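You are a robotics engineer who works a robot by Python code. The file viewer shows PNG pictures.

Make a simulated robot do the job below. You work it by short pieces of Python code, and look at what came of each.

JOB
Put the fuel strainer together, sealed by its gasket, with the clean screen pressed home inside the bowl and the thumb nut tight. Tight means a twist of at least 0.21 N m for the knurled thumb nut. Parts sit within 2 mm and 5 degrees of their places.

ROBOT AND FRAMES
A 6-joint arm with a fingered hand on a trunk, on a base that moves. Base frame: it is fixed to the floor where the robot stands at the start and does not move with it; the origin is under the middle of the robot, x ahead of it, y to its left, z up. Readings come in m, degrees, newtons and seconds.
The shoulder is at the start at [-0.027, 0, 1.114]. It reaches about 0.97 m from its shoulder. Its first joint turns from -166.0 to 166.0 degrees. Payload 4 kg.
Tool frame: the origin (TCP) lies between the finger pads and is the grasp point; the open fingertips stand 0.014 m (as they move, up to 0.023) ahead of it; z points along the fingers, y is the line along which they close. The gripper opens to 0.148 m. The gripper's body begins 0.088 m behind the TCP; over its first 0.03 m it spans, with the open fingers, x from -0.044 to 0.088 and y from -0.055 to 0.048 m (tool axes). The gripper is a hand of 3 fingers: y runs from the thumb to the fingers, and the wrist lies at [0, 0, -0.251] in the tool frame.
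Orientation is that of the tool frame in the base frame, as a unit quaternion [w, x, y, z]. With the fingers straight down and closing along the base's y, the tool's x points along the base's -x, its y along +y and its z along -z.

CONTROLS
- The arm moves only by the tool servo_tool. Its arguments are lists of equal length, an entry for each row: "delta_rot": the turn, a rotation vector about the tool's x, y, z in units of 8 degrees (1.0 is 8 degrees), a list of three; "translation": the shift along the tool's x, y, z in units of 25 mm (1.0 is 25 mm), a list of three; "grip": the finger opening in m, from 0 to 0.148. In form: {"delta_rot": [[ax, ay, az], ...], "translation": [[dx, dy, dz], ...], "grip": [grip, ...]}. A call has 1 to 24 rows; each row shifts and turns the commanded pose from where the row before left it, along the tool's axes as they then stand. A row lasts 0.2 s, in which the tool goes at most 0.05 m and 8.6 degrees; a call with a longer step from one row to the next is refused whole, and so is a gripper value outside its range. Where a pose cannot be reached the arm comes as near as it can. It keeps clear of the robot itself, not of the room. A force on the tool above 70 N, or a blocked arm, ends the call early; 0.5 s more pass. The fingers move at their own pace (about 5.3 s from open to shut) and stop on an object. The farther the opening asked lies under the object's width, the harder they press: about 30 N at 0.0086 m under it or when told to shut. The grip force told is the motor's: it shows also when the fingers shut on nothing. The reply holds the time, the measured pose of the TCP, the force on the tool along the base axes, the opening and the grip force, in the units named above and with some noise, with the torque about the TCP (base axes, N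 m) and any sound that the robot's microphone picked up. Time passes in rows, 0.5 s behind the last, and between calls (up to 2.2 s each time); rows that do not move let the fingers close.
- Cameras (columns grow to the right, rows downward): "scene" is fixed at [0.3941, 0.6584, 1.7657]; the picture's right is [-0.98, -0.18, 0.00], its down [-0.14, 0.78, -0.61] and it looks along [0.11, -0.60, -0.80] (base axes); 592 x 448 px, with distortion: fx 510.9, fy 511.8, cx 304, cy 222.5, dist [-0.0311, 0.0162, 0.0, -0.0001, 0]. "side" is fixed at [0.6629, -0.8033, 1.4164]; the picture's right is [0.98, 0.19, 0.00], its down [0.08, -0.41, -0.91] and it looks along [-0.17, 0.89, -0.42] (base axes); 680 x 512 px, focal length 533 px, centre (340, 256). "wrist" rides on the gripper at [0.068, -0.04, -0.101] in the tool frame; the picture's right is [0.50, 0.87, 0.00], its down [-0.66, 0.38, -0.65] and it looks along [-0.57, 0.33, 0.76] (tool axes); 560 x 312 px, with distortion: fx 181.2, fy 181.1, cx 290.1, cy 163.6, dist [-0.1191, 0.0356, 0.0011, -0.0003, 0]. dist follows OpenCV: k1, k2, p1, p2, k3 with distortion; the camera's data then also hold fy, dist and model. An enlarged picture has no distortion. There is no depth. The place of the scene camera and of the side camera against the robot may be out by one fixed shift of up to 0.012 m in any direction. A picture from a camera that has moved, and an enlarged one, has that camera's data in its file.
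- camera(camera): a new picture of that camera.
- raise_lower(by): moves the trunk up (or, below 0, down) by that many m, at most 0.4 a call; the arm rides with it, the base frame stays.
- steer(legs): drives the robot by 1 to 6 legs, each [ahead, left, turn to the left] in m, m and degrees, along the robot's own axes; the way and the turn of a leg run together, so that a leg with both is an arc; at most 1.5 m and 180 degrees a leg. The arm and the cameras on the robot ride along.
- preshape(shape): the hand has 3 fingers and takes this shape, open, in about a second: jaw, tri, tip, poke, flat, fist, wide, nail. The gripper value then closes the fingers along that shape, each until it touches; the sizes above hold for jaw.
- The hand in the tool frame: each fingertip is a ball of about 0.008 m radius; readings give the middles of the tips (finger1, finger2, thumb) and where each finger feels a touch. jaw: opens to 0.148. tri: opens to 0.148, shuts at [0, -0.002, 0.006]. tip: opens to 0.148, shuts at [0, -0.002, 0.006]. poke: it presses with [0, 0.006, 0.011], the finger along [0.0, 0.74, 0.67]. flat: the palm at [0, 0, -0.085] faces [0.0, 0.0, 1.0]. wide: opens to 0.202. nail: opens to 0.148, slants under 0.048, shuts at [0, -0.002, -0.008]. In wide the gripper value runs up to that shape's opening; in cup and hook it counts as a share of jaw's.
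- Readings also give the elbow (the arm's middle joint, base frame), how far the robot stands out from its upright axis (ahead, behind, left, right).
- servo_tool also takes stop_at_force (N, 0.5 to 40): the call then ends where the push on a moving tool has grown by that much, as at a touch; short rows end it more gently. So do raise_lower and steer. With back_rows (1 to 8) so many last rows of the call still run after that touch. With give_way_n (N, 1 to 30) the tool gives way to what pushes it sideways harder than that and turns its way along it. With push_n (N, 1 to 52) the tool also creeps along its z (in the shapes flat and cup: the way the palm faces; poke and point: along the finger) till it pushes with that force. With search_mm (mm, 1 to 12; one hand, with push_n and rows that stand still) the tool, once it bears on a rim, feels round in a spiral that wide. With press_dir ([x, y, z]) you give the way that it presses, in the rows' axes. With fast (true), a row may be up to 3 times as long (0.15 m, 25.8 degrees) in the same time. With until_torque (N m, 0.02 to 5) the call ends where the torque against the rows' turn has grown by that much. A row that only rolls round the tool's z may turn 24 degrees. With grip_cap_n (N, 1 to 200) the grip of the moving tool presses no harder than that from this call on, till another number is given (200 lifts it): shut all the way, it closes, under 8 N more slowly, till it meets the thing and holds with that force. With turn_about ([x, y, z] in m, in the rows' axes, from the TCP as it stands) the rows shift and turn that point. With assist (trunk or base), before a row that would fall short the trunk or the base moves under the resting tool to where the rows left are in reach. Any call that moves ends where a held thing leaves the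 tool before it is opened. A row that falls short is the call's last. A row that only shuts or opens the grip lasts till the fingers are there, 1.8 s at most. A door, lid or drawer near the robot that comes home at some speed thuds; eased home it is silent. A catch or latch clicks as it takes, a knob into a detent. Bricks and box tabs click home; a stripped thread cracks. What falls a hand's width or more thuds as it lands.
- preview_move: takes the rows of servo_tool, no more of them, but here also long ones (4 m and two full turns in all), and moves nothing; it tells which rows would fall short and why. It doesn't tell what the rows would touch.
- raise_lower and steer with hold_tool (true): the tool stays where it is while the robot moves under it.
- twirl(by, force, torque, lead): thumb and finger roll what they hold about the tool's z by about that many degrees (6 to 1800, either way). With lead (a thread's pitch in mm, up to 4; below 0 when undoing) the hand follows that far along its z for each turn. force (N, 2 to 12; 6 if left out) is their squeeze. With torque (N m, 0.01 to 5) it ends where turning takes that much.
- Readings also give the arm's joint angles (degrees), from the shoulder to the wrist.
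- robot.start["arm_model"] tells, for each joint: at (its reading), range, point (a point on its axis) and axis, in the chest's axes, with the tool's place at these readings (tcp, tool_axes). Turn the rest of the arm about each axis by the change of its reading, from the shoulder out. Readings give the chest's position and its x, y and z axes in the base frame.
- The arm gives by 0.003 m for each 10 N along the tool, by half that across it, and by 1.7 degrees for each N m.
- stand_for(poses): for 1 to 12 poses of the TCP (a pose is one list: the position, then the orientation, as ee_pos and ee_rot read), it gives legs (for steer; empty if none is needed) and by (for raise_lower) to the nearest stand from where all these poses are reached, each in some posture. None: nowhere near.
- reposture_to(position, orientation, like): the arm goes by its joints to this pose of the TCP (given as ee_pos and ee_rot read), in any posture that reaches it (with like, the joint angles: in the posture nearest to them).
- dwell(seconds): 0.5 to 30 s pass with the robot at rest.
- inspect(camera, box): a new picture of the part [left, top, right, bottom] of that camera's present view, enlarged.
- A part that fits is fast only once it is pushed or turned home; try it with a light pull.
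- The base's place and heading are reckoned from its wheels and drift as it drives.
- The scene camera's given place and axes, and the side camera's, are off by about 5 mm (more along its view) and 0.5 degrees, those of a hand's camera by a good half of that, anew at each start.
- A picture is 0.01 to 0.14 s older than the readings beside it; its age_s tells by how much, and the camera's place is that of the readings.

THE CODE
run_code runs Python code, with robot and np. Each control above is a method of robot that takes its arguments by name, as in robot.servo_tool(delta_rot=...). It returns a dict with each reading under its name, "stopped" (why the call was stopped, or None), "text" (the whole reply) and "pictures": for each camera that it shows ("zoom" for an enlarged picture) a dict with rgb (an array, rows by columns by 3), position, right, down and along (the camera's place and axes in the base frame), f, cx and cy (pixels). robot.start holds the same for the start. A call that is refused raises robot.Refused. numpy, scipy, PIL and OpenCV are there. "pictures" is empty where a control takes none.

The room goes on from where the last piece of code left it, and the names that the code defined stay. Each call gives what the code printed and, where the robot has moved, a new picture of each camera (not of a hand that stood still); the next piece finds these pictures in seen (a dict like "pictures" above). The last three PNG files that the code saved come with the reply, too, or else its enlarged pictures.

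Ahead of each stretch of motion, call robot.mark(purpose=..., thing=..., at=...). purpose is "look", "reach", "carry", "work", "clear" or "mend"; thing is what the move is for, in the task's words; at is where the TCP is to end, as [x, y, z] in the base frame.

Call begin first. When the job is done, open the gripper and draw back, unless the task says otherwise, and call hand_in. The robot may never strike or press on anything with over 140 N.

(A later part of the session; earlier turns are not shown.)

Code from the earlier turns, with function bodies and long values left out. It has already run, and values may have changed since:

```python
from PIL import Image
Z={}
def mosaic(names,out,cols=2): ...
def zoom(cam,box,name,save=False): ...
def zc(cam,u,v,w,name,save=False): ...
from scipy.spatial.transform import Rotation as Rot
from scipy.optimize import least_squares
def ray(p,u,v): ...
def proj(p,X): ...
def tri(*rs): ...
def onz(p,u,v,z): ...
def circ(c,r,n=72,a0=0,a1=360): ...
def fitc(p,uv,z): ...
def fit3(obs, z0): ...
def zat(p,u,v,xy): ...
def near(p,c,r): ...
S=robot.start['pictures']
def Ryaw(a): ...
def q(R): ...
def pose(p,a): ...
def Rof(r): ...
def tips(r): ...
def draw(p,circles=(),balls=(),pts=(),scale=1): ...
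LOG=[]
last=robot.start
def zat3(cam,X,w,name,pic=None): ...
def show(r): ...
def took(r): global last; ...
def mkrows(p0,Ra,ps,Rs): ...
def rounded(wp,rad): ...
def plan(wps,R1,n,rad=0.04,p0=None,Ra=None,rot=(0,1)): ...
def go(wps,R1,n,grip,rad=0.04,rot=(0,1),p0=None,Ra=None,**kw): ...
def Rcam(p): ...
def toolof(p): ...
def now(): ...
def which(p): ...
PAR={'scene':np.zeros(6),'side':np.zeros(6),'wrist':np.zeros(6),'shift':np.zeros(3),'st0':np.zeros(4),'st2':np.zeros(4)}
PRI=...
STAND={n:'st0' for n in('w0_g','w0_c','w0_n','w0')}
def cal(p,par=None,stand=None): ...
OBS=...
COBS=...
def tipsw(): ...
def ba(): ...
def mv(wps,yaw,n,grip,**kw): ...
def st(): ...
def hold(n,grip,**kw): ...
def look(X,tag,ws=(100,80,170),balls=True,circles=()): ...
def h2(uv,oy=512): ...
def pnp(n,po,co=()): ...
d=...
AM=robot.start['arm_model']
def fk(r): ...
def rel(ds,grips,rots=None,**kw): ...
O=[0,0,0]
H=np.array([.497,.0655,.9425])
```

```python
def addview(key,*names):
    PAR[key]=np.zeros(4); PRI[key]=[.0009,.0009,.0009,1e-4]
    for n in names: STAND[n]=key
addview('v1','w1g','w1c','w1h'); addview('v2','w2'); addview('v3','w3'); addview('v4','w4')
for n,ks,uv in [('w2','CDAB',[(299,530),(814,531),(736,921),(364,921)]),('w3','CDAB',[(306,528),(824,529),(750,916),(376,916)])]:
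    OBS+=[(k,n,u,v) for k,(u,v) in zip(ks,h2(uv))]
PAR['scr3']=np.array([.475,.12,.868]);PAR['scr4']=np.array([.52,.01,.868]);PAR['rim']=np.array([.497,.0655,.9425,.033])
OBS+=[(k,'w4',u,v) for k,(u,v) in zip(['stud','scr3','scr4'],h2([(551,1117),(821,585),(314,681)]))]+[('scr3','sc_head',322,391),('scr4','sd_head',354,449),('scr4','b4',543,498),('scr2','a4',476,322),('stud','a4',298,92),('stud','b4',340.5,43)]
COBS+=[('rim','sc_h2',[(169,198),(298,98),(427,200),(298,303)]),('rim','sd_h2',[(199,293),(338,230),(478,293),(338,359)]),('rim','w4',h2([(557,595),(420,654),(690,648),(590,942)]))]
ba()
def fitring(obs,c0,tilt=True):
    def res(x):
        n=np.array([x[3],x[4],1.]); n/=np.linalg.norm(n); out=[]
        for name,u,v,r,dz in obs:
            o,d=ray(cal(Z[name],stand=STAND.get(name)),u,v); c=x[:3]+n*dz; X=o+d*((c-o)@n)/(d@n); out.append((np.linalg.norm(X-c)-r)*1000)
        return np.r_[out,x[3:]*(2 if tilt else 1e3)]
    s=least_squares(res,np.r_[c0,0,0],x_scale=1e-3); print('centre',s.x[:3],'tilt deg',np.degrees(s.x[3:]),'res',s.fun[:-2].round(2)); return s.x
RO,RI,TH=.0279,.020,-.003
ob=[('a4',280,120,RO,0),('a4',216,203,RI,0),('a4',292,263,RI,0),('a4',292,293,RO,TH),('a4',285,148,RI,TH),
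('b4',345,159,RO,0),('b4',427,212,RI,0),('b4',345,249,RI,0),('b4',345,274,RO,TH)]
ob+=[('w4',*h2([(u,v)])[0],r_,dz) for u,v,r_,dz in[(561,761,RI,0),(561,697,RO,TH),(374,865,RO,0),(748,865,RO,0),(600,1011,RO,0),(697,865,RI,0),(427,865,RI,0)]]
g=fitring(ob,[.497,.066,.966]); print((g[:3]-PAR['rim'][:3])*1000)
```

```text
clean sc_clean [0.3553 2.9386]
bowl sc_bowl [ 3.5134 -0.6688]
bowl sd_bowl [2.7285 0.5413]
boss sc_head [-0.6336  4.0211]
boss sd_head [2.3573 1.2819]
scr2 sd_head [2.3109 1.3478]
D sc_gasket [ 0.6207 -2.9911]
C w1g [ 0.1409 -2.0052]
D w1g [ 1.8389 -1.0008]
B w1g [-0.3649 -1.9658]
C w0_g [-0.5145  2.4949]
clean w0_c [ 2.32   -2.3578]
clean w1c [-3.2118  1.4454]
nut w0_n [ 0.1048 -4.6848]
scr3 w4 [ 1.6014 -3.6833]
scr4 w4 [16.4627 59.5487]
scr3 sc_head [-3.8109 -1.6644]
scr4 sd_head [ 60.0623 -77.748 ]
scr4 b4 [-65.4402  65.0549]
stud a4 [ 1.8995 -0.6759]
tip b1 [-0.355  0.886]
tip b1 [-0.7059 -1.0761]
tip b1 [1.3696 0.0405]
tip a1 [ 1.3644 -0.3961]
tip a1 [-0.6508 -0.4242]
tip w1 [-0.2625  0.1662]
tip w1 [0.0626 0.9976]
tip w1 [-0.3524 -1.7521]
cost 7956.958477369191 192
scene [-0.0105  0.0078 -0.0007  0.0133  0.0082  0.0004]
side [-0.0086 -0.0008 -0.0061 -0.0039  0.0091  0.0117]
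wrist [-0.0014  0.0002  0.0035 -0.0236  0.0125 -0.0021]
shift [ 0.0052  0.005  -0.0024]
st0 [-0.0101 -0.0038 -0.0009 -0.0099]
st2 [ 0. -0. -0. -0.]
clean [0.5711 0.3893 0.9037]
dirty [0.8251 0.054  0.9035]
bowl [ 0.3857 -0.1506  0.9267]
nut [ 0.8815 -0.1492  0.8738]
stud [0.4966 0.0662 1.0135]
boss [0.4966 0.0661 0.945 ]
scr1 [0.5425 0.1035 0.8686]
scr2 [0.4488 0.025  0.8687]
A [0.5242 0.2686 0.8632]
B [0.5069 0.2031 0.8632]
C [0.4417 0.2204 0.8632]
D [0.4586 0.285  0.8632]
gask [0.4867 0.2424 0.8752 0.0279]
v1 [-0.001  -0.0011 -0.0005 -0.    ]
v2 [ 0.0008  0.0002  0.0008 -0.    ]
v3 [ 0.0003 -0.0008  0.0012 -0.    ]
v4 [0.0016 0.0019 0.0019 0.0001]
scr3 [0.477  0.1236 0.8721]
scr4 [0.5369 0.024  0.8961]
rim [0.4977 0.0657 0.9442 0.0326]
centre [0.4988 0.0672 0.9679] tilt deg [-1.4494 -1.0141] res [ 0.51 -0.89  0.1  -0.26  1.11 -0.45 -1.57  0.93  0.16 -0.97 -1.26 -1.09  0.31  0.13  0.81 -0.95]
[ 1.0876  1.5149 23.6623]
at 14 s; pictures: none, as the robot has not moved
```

```python
OBS=[o for o in OBS if not(o[0]=='scr4' and o[1]=='b4')]+[('scr1','b4',543,498)]
ba()
g=fitring(ob,[.497,.066,.966]); print((g[:3]-PAR['rim'][:3])*1000)
for l in 'abw':
    Z['_'+l]=draw(cal(Z[l+'4'],stand=STAND.get(l+'4')),circles=[(g[:3],RO),(g[:3],RI),(PAR['rim'][:3],PAR['rim'][3]),(PAR['rim'][:3],.0286)],scale=2)
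Image.fromarray(Z['_a']['rgb']).save('m1.png');Image.fromarray(Z['_b']['rgb']).save('m2.png');Image.fromarray(Z['_w']['rgb']).save('m3.png')
```

```text
tip b1 [0.0782 0.5813]
tip b1 [-0.5476 -0.9395]
tip b1 [ 1.0469 -0.7733]
tip a1 [ 0.7661 -0.4666]
tip a1 [-1.0845 -0.3849]
tip w1 [-0.8876 -0.2192]
tip w1 [0.7096 0.8653]
tip w1 [-0.0598 -1.6098]
cost 24.71433825401634 192
scene [-0.0021  0.0003 -0.0009  0.005  -0.0036  0.0004]
side [-0.0012  0.002   0.0008  0.0005  0.0056 -0.0004]
wrist [-0.0007  0.0035  0.0023 -0.0011  0.0065 -0.0004]
shift [ 0.0023  0.0025 -0.0047]
st0 [ 0.0005 -0.0007 -0.0001 -0.0012]
st2 [-0. -0. -0.  0.]
clean [0.5697 0.3887 0.9049]
dirty [0.8247 0.0573 0.905 ]
bowl [ 0.3887 -0.1497  0.9232]
nut [ 0.8825 -0.1442  0.8749]
stud [0.4969 0.0652 1.0119]
boss [0.4969 0.0652 0.9451]
scr1 [0.5434 0.1047 0.8676]
scr2 [0.4503 0.026  0.8676]
A [0.5238 0.2691 0.8637]
B [0.5064 0.2036 0.8637]
C [0.4412 0.2208 0.8637]
D [0.4583 0.2859 0.8637]
gask [0.4866 0.2427 0.875  0.0279]
v1 [-0.0005 -0.0004 -0.0002  0.    ]
v2 [0.0009 0.0007 0.0006 0.    ]
v3 [ 0.0004 -0.0003  0.001  -0.    ]
v4 [-0.0002  0.0001  0.0001  0.    ]
scr3 [0.4759 0.1224 0.8675]
scr4 [0.5178 0.0081 0.8675]
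rim [0.4969 0.0654 0.9426 0.0327]
centre [0.4978 0.0663 0.9665] tilt deg [ 0.957  -0.4077] res [-0.1   0.29  0.4   0.    0.47  0.26  0.21  0.43 -0.33  0.28  0.05  0.06 -0.2  -0.16  0.27  0.17]
[ 0.8442  0.8784 23.9123]
at 14 s; pictures: m1.png, m2.png, m3.png
```

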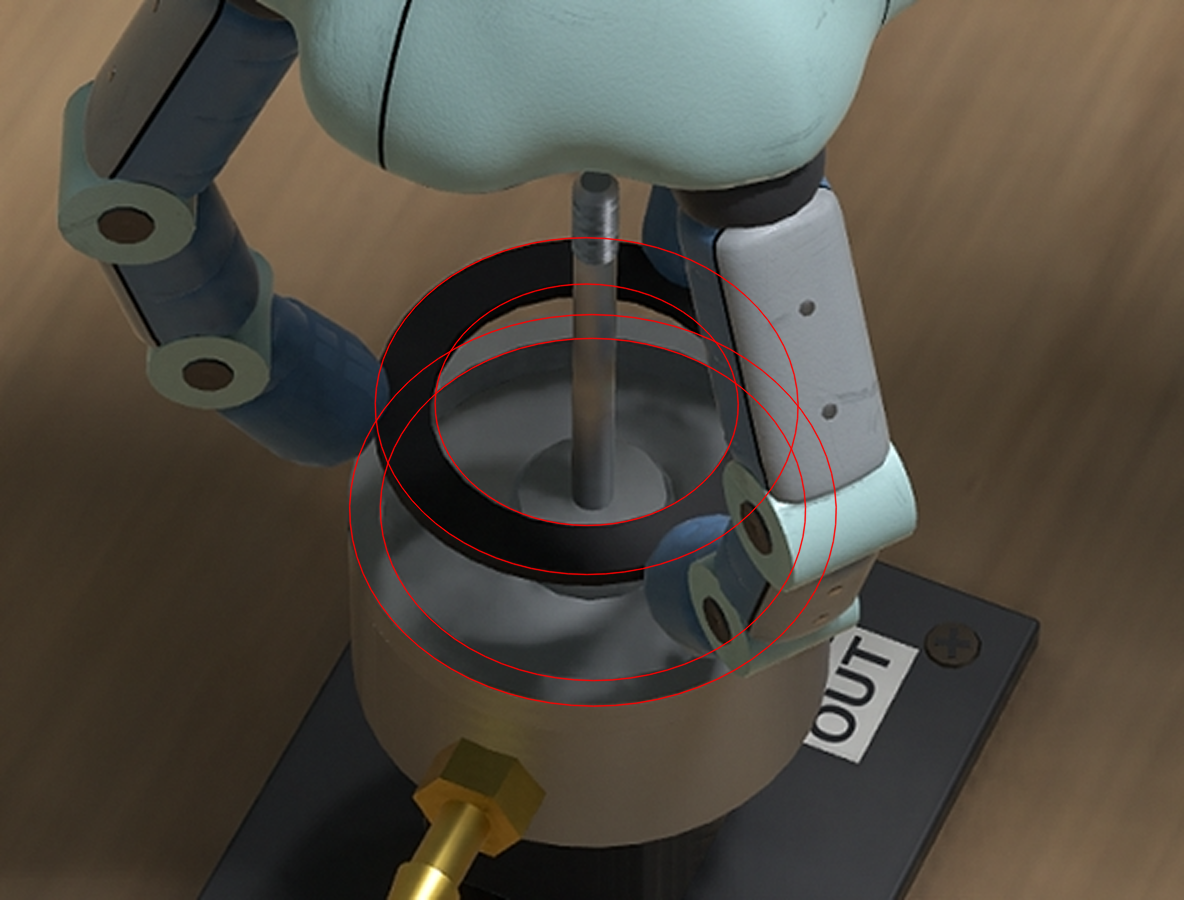

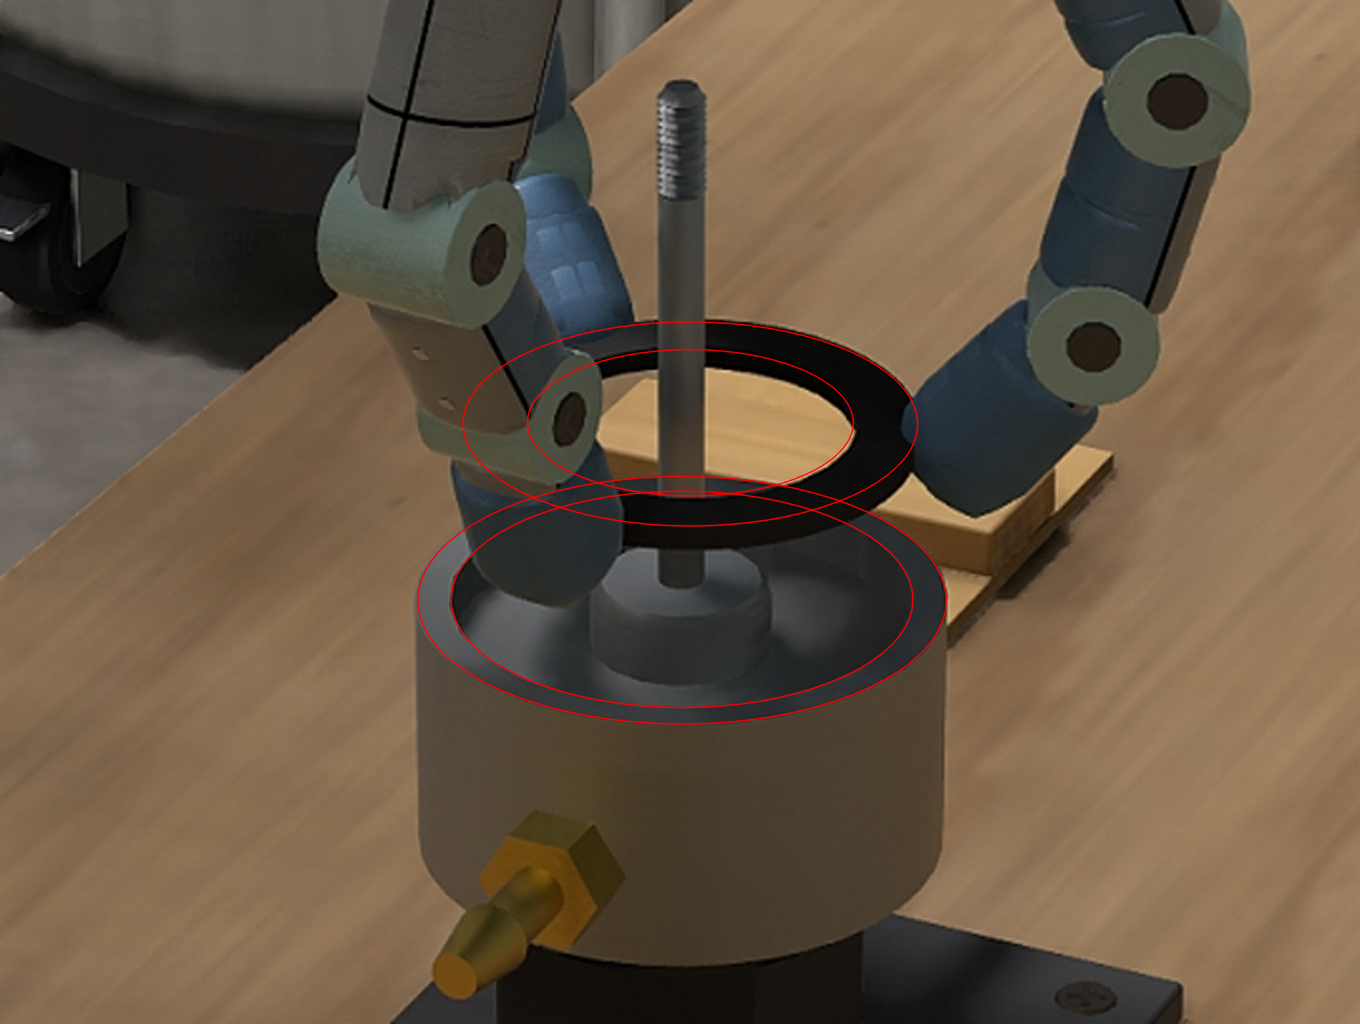

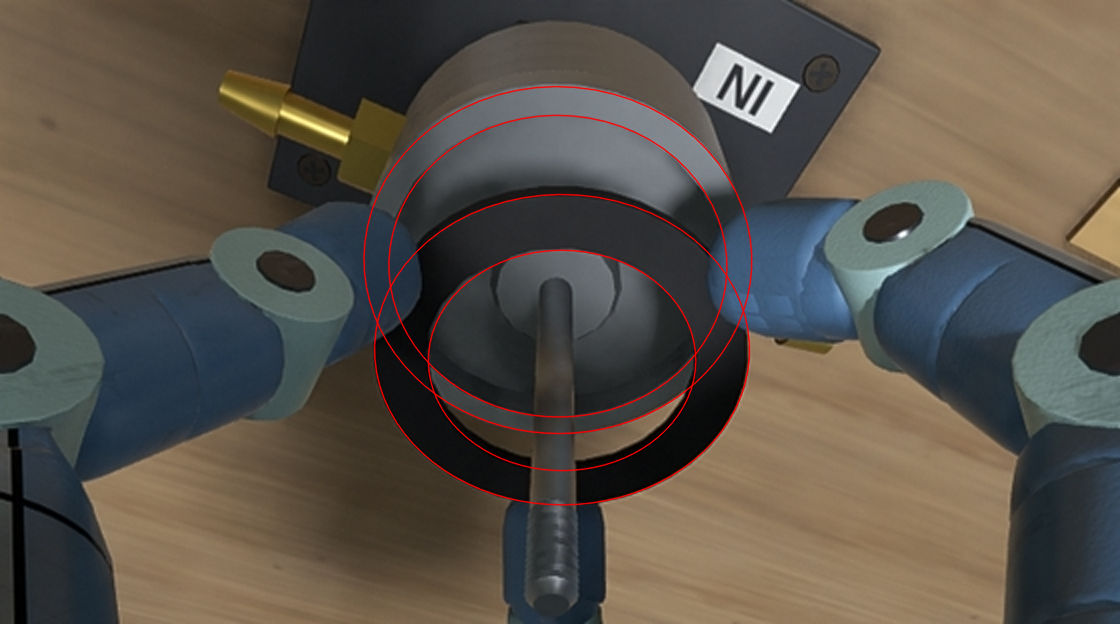

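```python
d=np.array([-.85,-.9,-13.5])
r=rel([d*k for k in (.3,.3,.25,.15)],.048,stop_at_force=4)
look(H+[0,0,.012],'5',(80,90,220),balls=False,circles=[(np.r_[PAR['rim'][:2],g[2]-.0135],RO),(np.r_[PAR['rim'][:2],g[2]-.0135],RI)])
```

```text
{'stopped': None, 'time': 15.3, 'ee_pos': [0.4967, 0.0653, 0.9575], 'ee_rot': [0.001, 0.181, 0.984, -0.002], 'contact_force': [-0.6, -0.2, -0.1], 'ft_torque': [-0.01, 0.0, 0.01], 'grip_width': 0.0498, 'grasp_force': 7.3, 'fingertips': [[0.029, 0.016, 0.0059], [-0.0286, 0.0167, 0.0062], [0.0, -0.0316, 0.0066]], 'touch': [[0.0244, 0.0123, 0.0068], [-0.0251, 0.0122, 0.0059], [-0.0001, -0.0265, 0.006]], 'joint angles': [-2.6, 13.3, 0.0, 118.7, -1.0, 39.8, -66.0], "joints allow a turn about the tool's z of": [240.0, -100.0]}
pose [0.4974 0.0647 0.9564] z axis [-0.0002 -0.0027 -1.    ] yaw -20.87
at 15 s; pictures: scene, wrist, side, look.png
```

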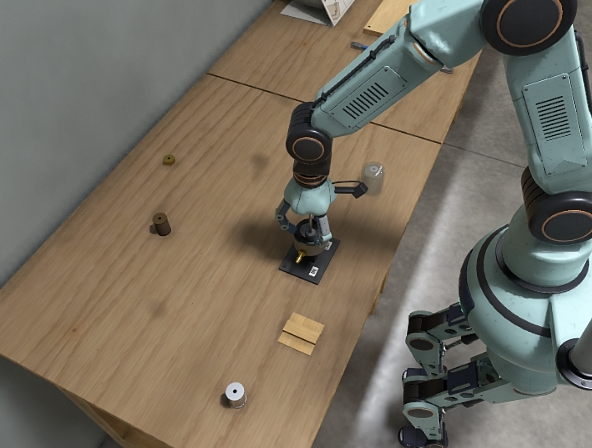

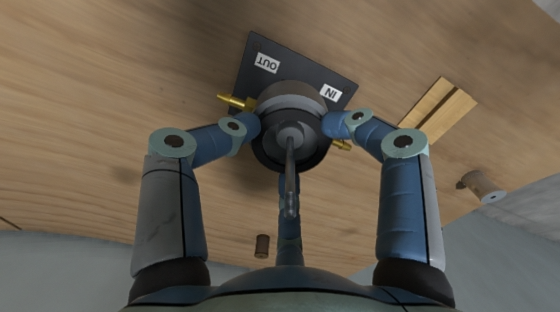

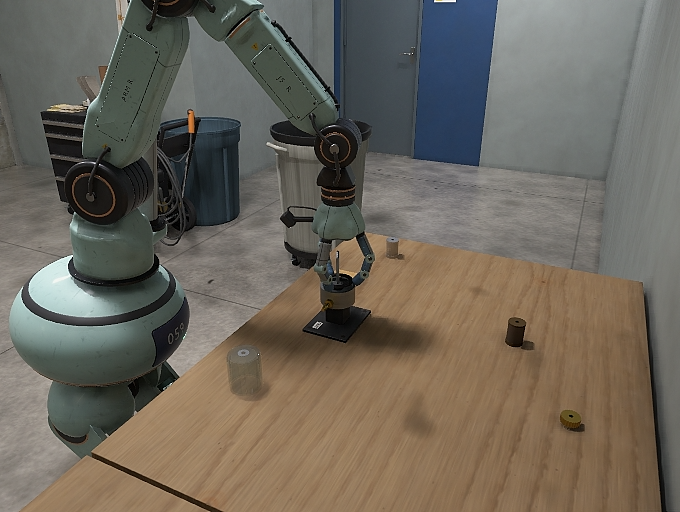

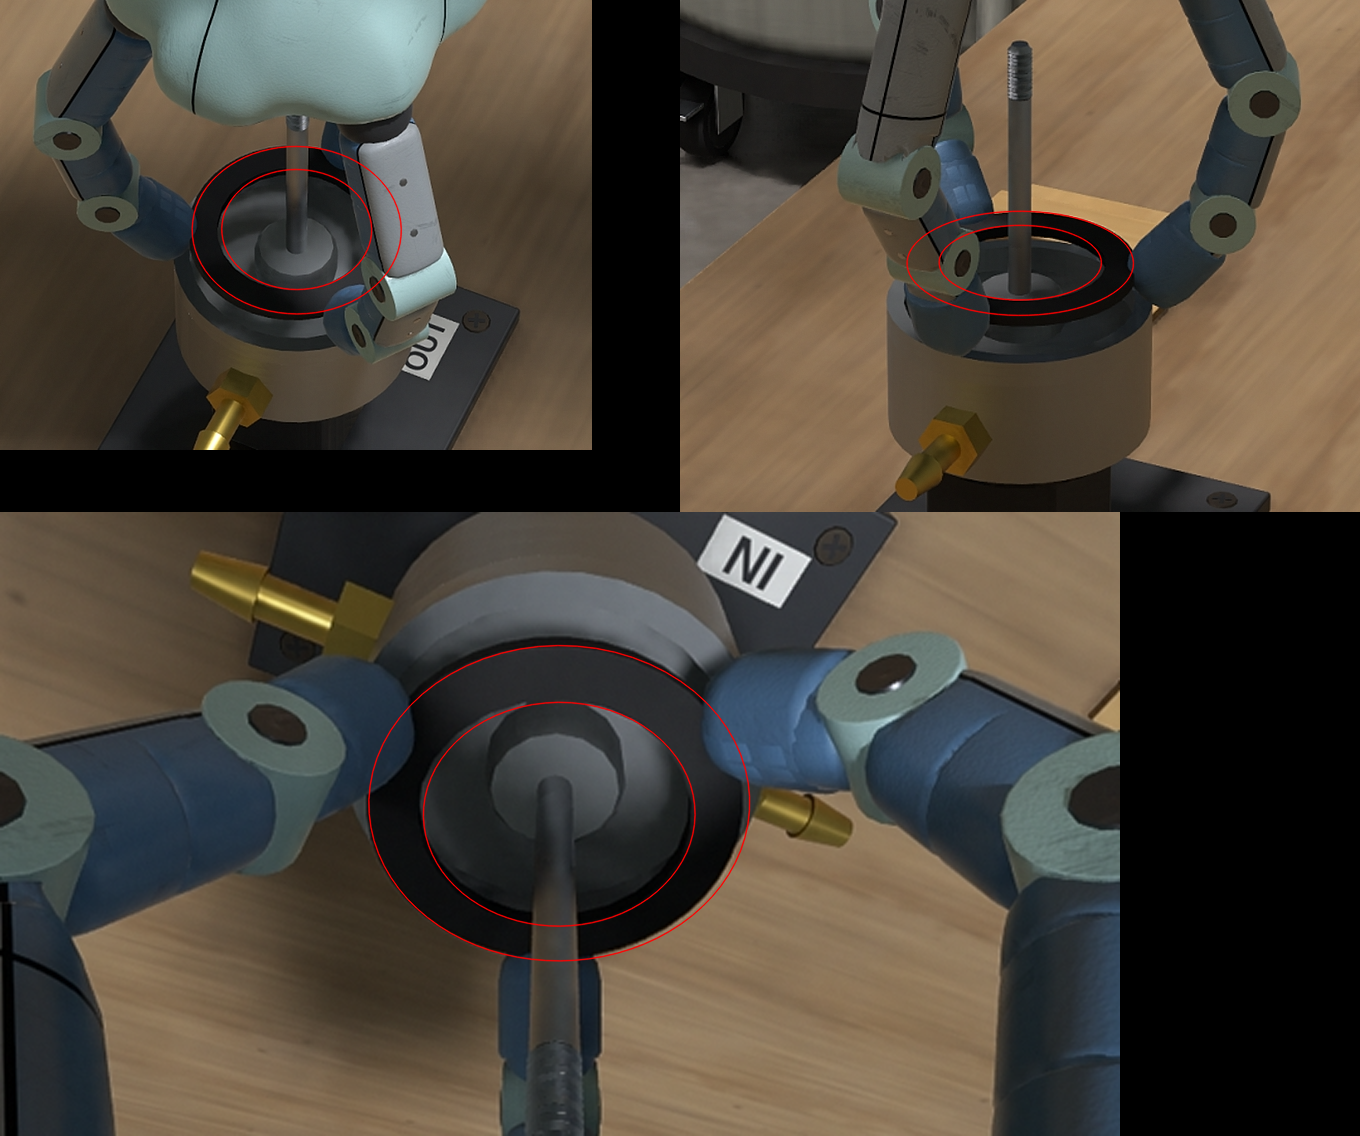

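```python
r=rel([[0,0,-1.0],O,O],[.048,.048,.066])
look(H+[0,0,.0],'6',(80,90,220),balls=False)
```

```text
{'stopped': None, 'time': 16.6, 'ee_pos': [0.4962, 0.0657, 0.956], 'ee_rot': [0.001, 0.18, 0.984, -0.002], 'contact_force': [0.6, 0.3, -0.2], 'mean force': [0.6, 0.11, 0.79], 'ft_torque': [0.01, -0.01, 0.03], 'grip_width': 0.0656, 'grasp_force': 0.1, 'fingertips': [[0.0355, 0.02, 0.0063], [-0.0359, 0.0202, 0.0055], [0.0004, -0.0415, 0.0057]], 'joint angles': [-2.5, 13.3, 0.0, 118.9, -1.0, 39.5, -66.0], "joints allow a turn about the tool's z of": [240.0, -100.0]}
pose [0.4966 0.0646 0.9568] z axis [ 0.0011 -0.0049 -1.    ] yaw -20.9
at 17 s; pictures: scene, wrist, side, look.png
```

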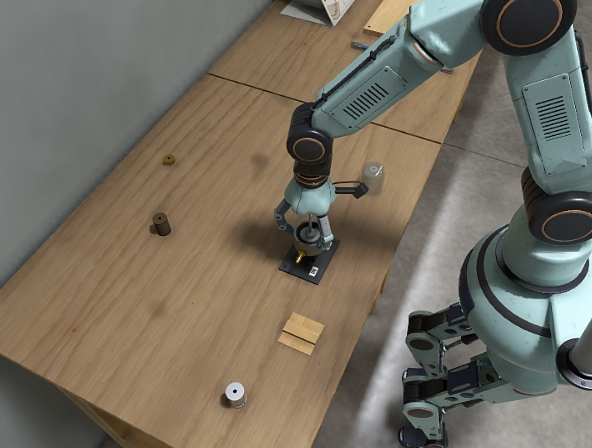

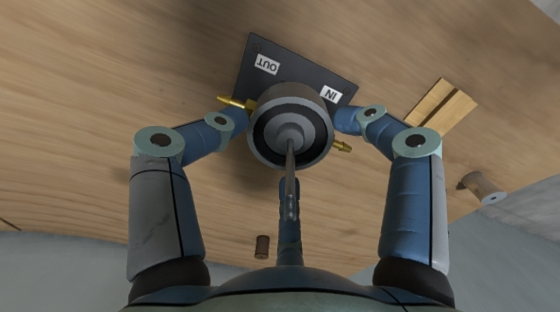

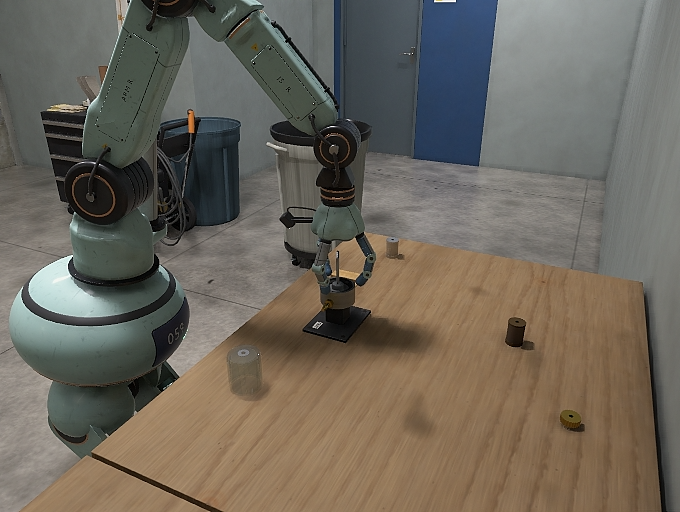

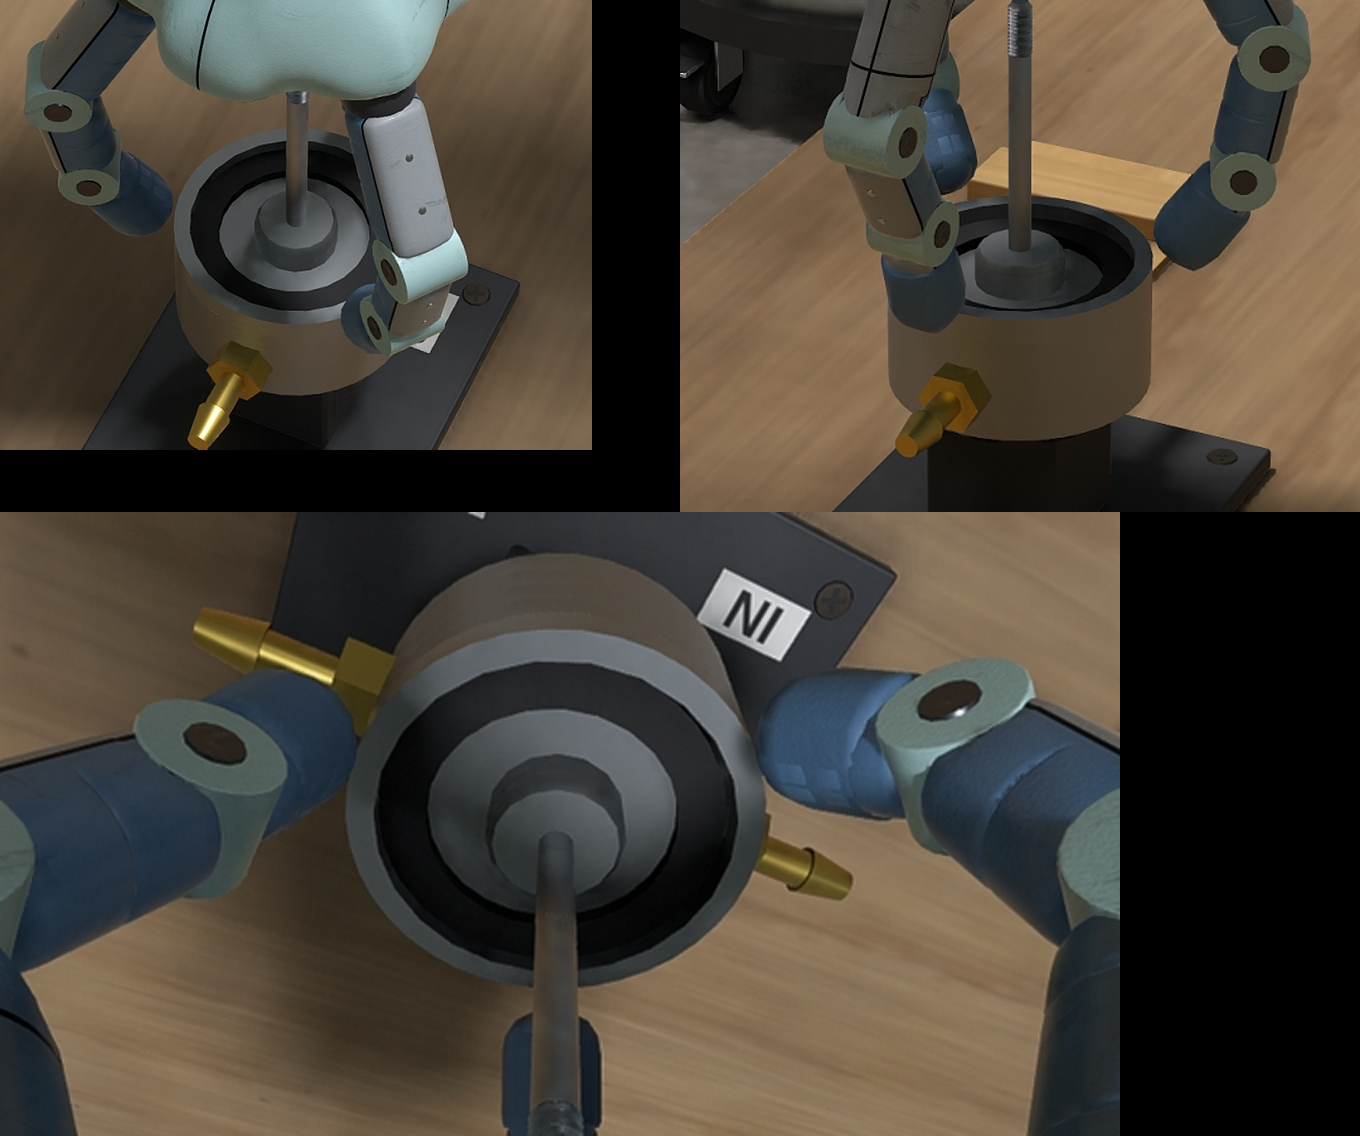

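```python
ob=[('a6',219,233,RI,0),('a6',293,294,RI,0),('a6',285,178,RI,TH),('b6',423,268,RI,0),('b6',345,304,RI,0)]+[('w6',*h2([(u,v)])[0],RI,0) for u,v in[(428,808),(676,808),(552,709)]]
g=fitring(ob,[.497,.066,.94]); print((g[:3]-PAR['rim'][:3])*1000)
if abs(g[2]-.9396)<.001:
    C=PAR['clean']
    robot.mark(purpose='reach',thing='clean screen',at=[float(C[0]),float(C[1]),0.901])
    r=mv([[.4967,.0652,1.075],[C[0],C[1],1.0],[C[0],C[1],0.901]],-21,22,[.066]*7+[.050]*15,rad=0.05)
    look(C,'7',(80,70,200),balls=True,circles=[(C,.0155)])
```

```text
centre [0.4977 0.0649 0.9389] tilt deg [-0.9699  3.3029] res [ 0.13  0.01 -0.64  0.09 -0.23  0.6  -0.29  0.04]
[ 0.7184 -0.475  -3.774 ]
{'stopped': None, 'time': 21.3, 'ee_pos': [0.5686, 0.3891, 0.8981], 'ee_rot': [0.0, 0.18, 0.984, 0.0], 'contact_force': [0.5, 0.4, 0.4], 'ft_torque': [-0.02, 0.0, -0.02], 'grip_width': 0.0497, 'grasp_force': 0.0, 'fingertips': [[0.0288, 0.0154, 0.0059], [-0.0278, 0.0163, 0.0059], [-0.001, -0.033, 0.006]], 'joint angles': [-35.2, 41.9, 0.0, 79.6, -6.0, 52.1, -30.7], "joints allow a turn about the tool's z of": [200.0, -140.0]}
pose [0.5701 0.389  0.8987] z axis [-0.0009 -0.001  -1.    ] yaw -20.84
at 21 s; pictures: scene, wrist, side, look.png
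```

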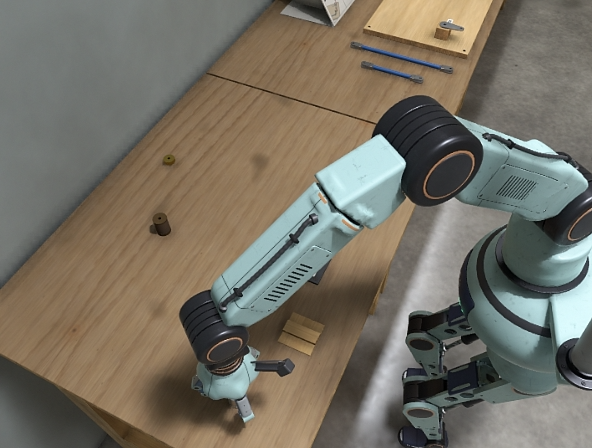

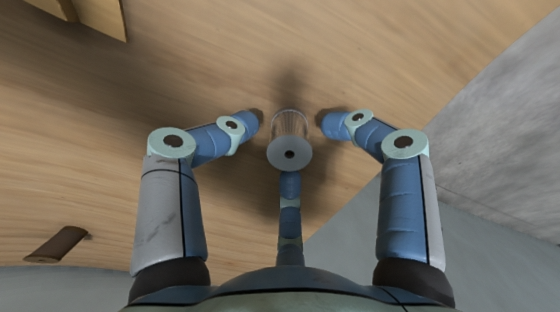

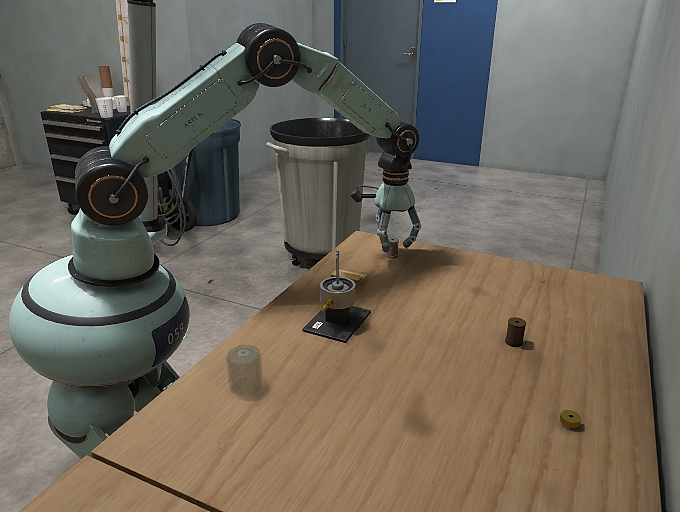

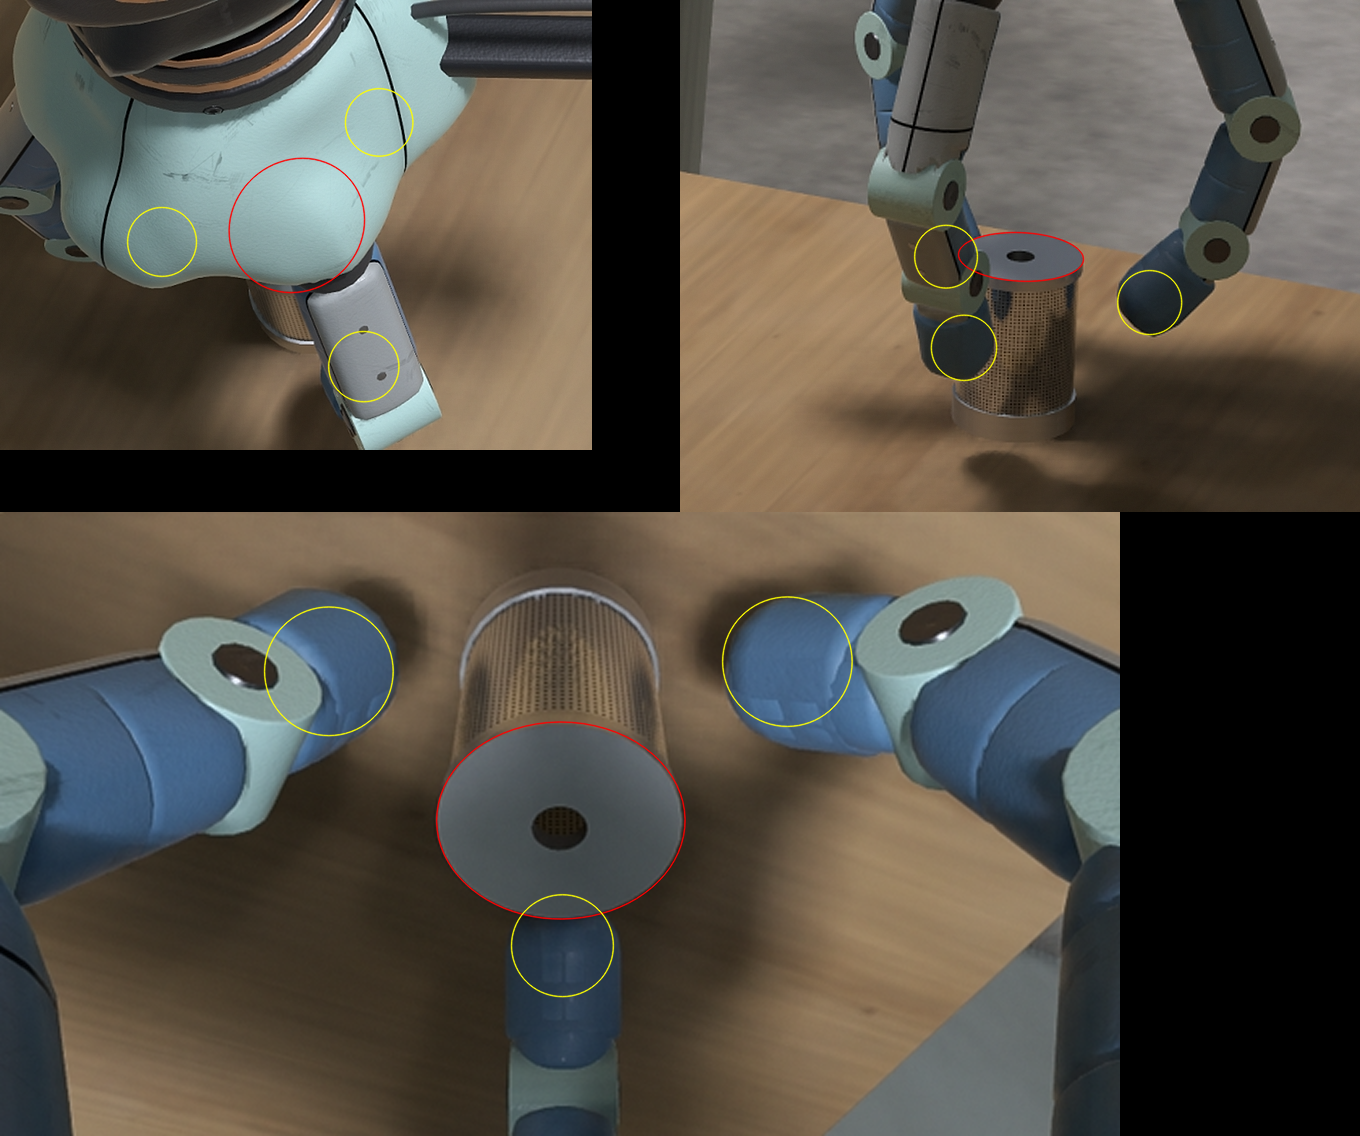

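```python
r=rel([O,O],.020,grip_cap_n=14)
look(C,'8',(80,70,200),balls=False,circles=[(C,.0155)])
p=zat3('side',H,50,'g8',cal(S['side'])); gc=np.r_[PAR['rim'][:2],.9396]
p=dict(p,rgb=(255*(p['rgb']/255.)**.55).astype(np.uint8))
Image.fromarray(draw(cal(p),circles=[(gc,.0202),(gc,RO)],scale=2)['rgb']).save('m1.png')
```

```text
{'stopped': None, 'time': 22.5, 'ee_pos': [0.5685, 0.3891, 0.8982], 'ee_rot': [0.0, 0.18, 0.984, -0.001], 'contact_force': [-0.8, 0.6, -0.6], 'mean force': [0.05, 0.17, -0.07], 'ft_torque': [0.01, 0.0, 0.04], 'grip_width': 0.027, 'grasp_force': 13.9, 'fingertips': [[0.0172, 0.0106, 0.0041], [-0.0164, 0.0101, 0.0048], [-0.0002, -0.0191, 0.0054]], 'touch': [[0.013, 0.006, 0.0052], [-0.0124, 0.0059, 0.0046], [0.0004, -0.0143, 0.0053]], 'joint angles': [-35.2, 41.8, 0.0, 79.6, -6.0, 52.1, -30.7], "joints allow a turn about the tool's z of": [200.0, -140.0]}
pose [0.57   0.389  0.8988] z axis [-0.001  -0.0012 -1.    ] yaw -20.84
at 23 s; pictures: scene, wrist, side, look.png, m1.png
```

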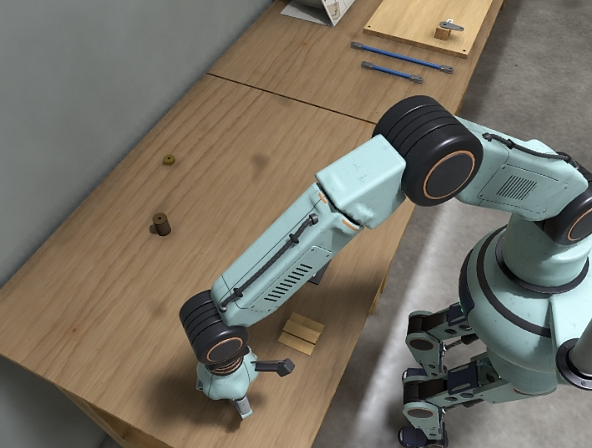

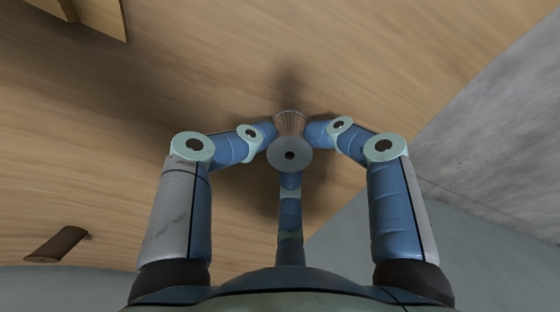

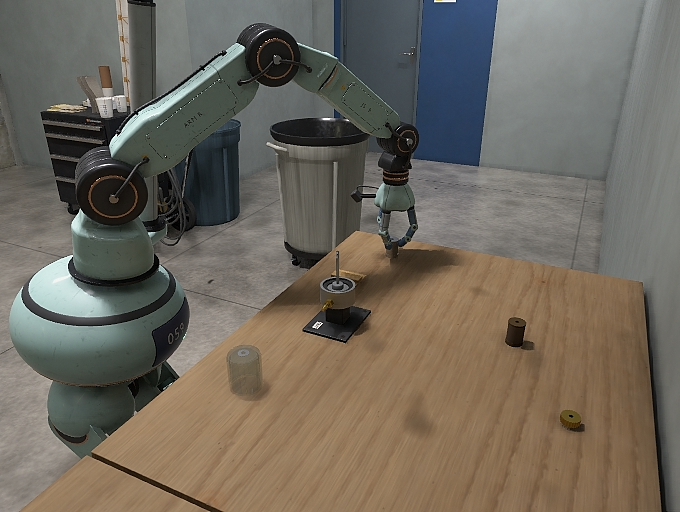

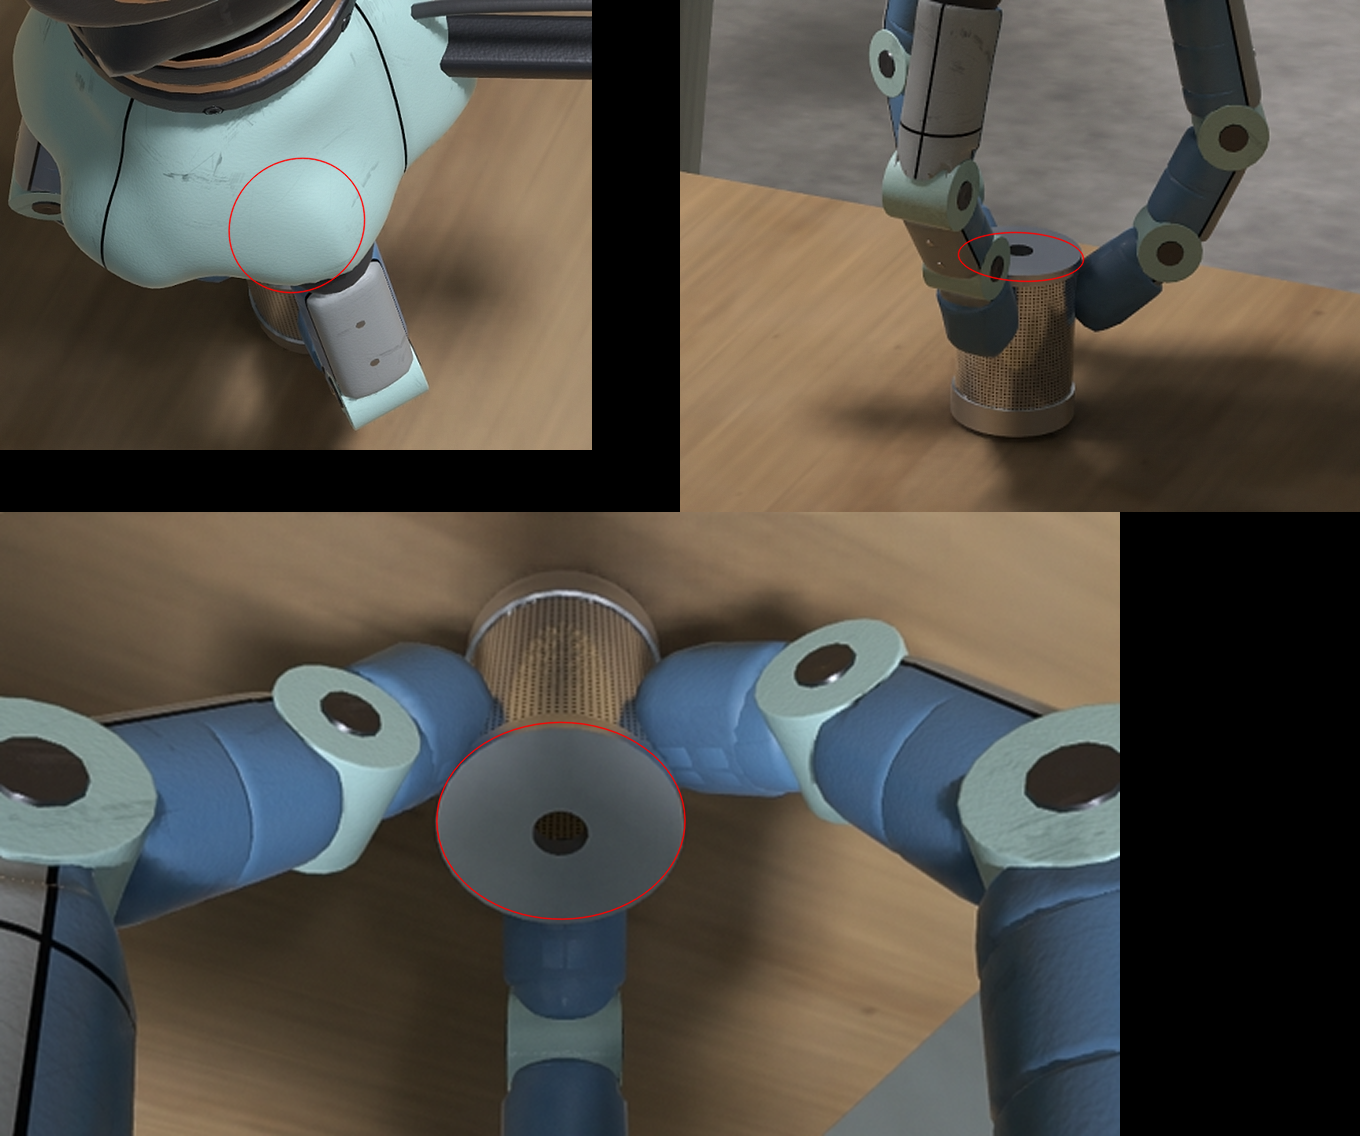

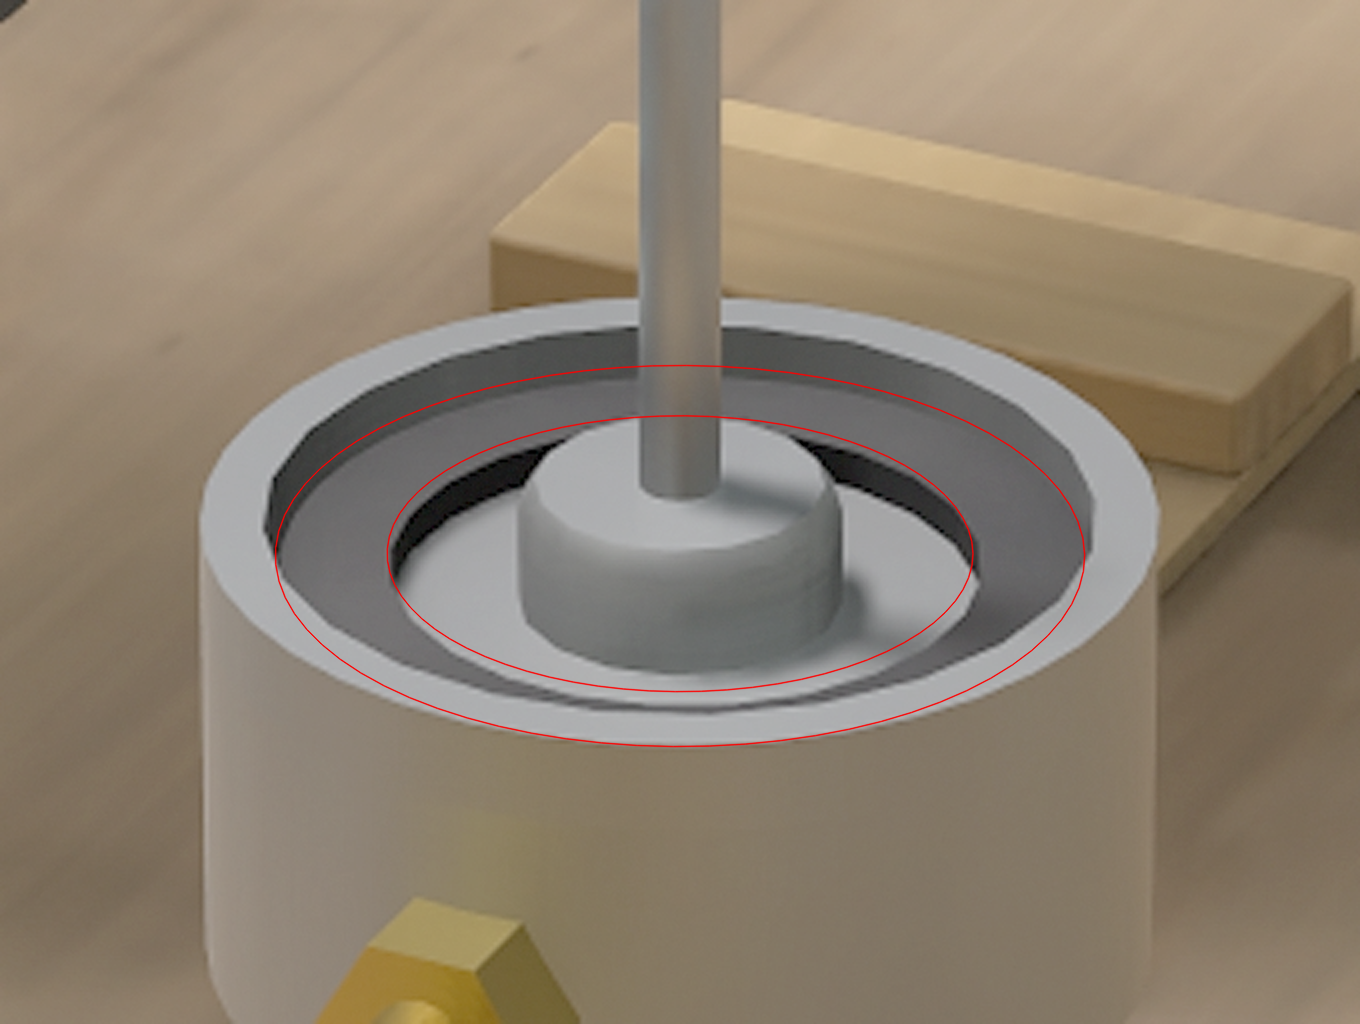

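```python
robot.mark(purpose='carry',thing='clean screen',at=[0.497,0.0653,0.974])
p=now()[0]
r=mv([[p[0],p[1],1.03],[.4972,.0653,1.115],[.4972,.0653,1.012]],-21,24,.020,rad=0.05)
ST=PAR['stud']; zt=now()[0][2]+.0073
look(ST+[0,0,-.01],'9',(80,90,200),balls=False,circles=[(np.r_[ST[:2],zt],.0155),(np.r_[ST[:2],zt-.044],.0155)])
```

```text
{'stopped': None, 'time': 27.7, 'ee_pos': [0.4959, 0.0664, 1.0117], 'ee_rot': [0.0, 0.18, 0.984, -0.001], 'contact_force': [-0.2, -0.3, -1.1], 'ft_torque': [0.02, -0.04, 0.03], 'grip_width': 0.0271, 'grasp_force': 14.5, 'fingertips': [[0.0179, 0.0095, 0.0037], [-0.017, 0.0091, 0.0052], [0.0002, -0.0201, 0.0046]], 'touch': [[0.013, 0.0048, 0.0037], [-0.013, 0.005, 0.005], [-0.0001, -0.015, 0.0046]], 'joint angles': [-2.5, 7.7, 0.0, 115.7, -0.6, 48.4, -66.4], "joints allow a turn about the tool's z of": [240.0, -100.0]}
pose [0.4972 0.065  1.0123] z axis [ 0.0003 -0.0005 -1.    ] yaw -20.89
at 28 s; pictures: scene, wrist, side, look.png
```

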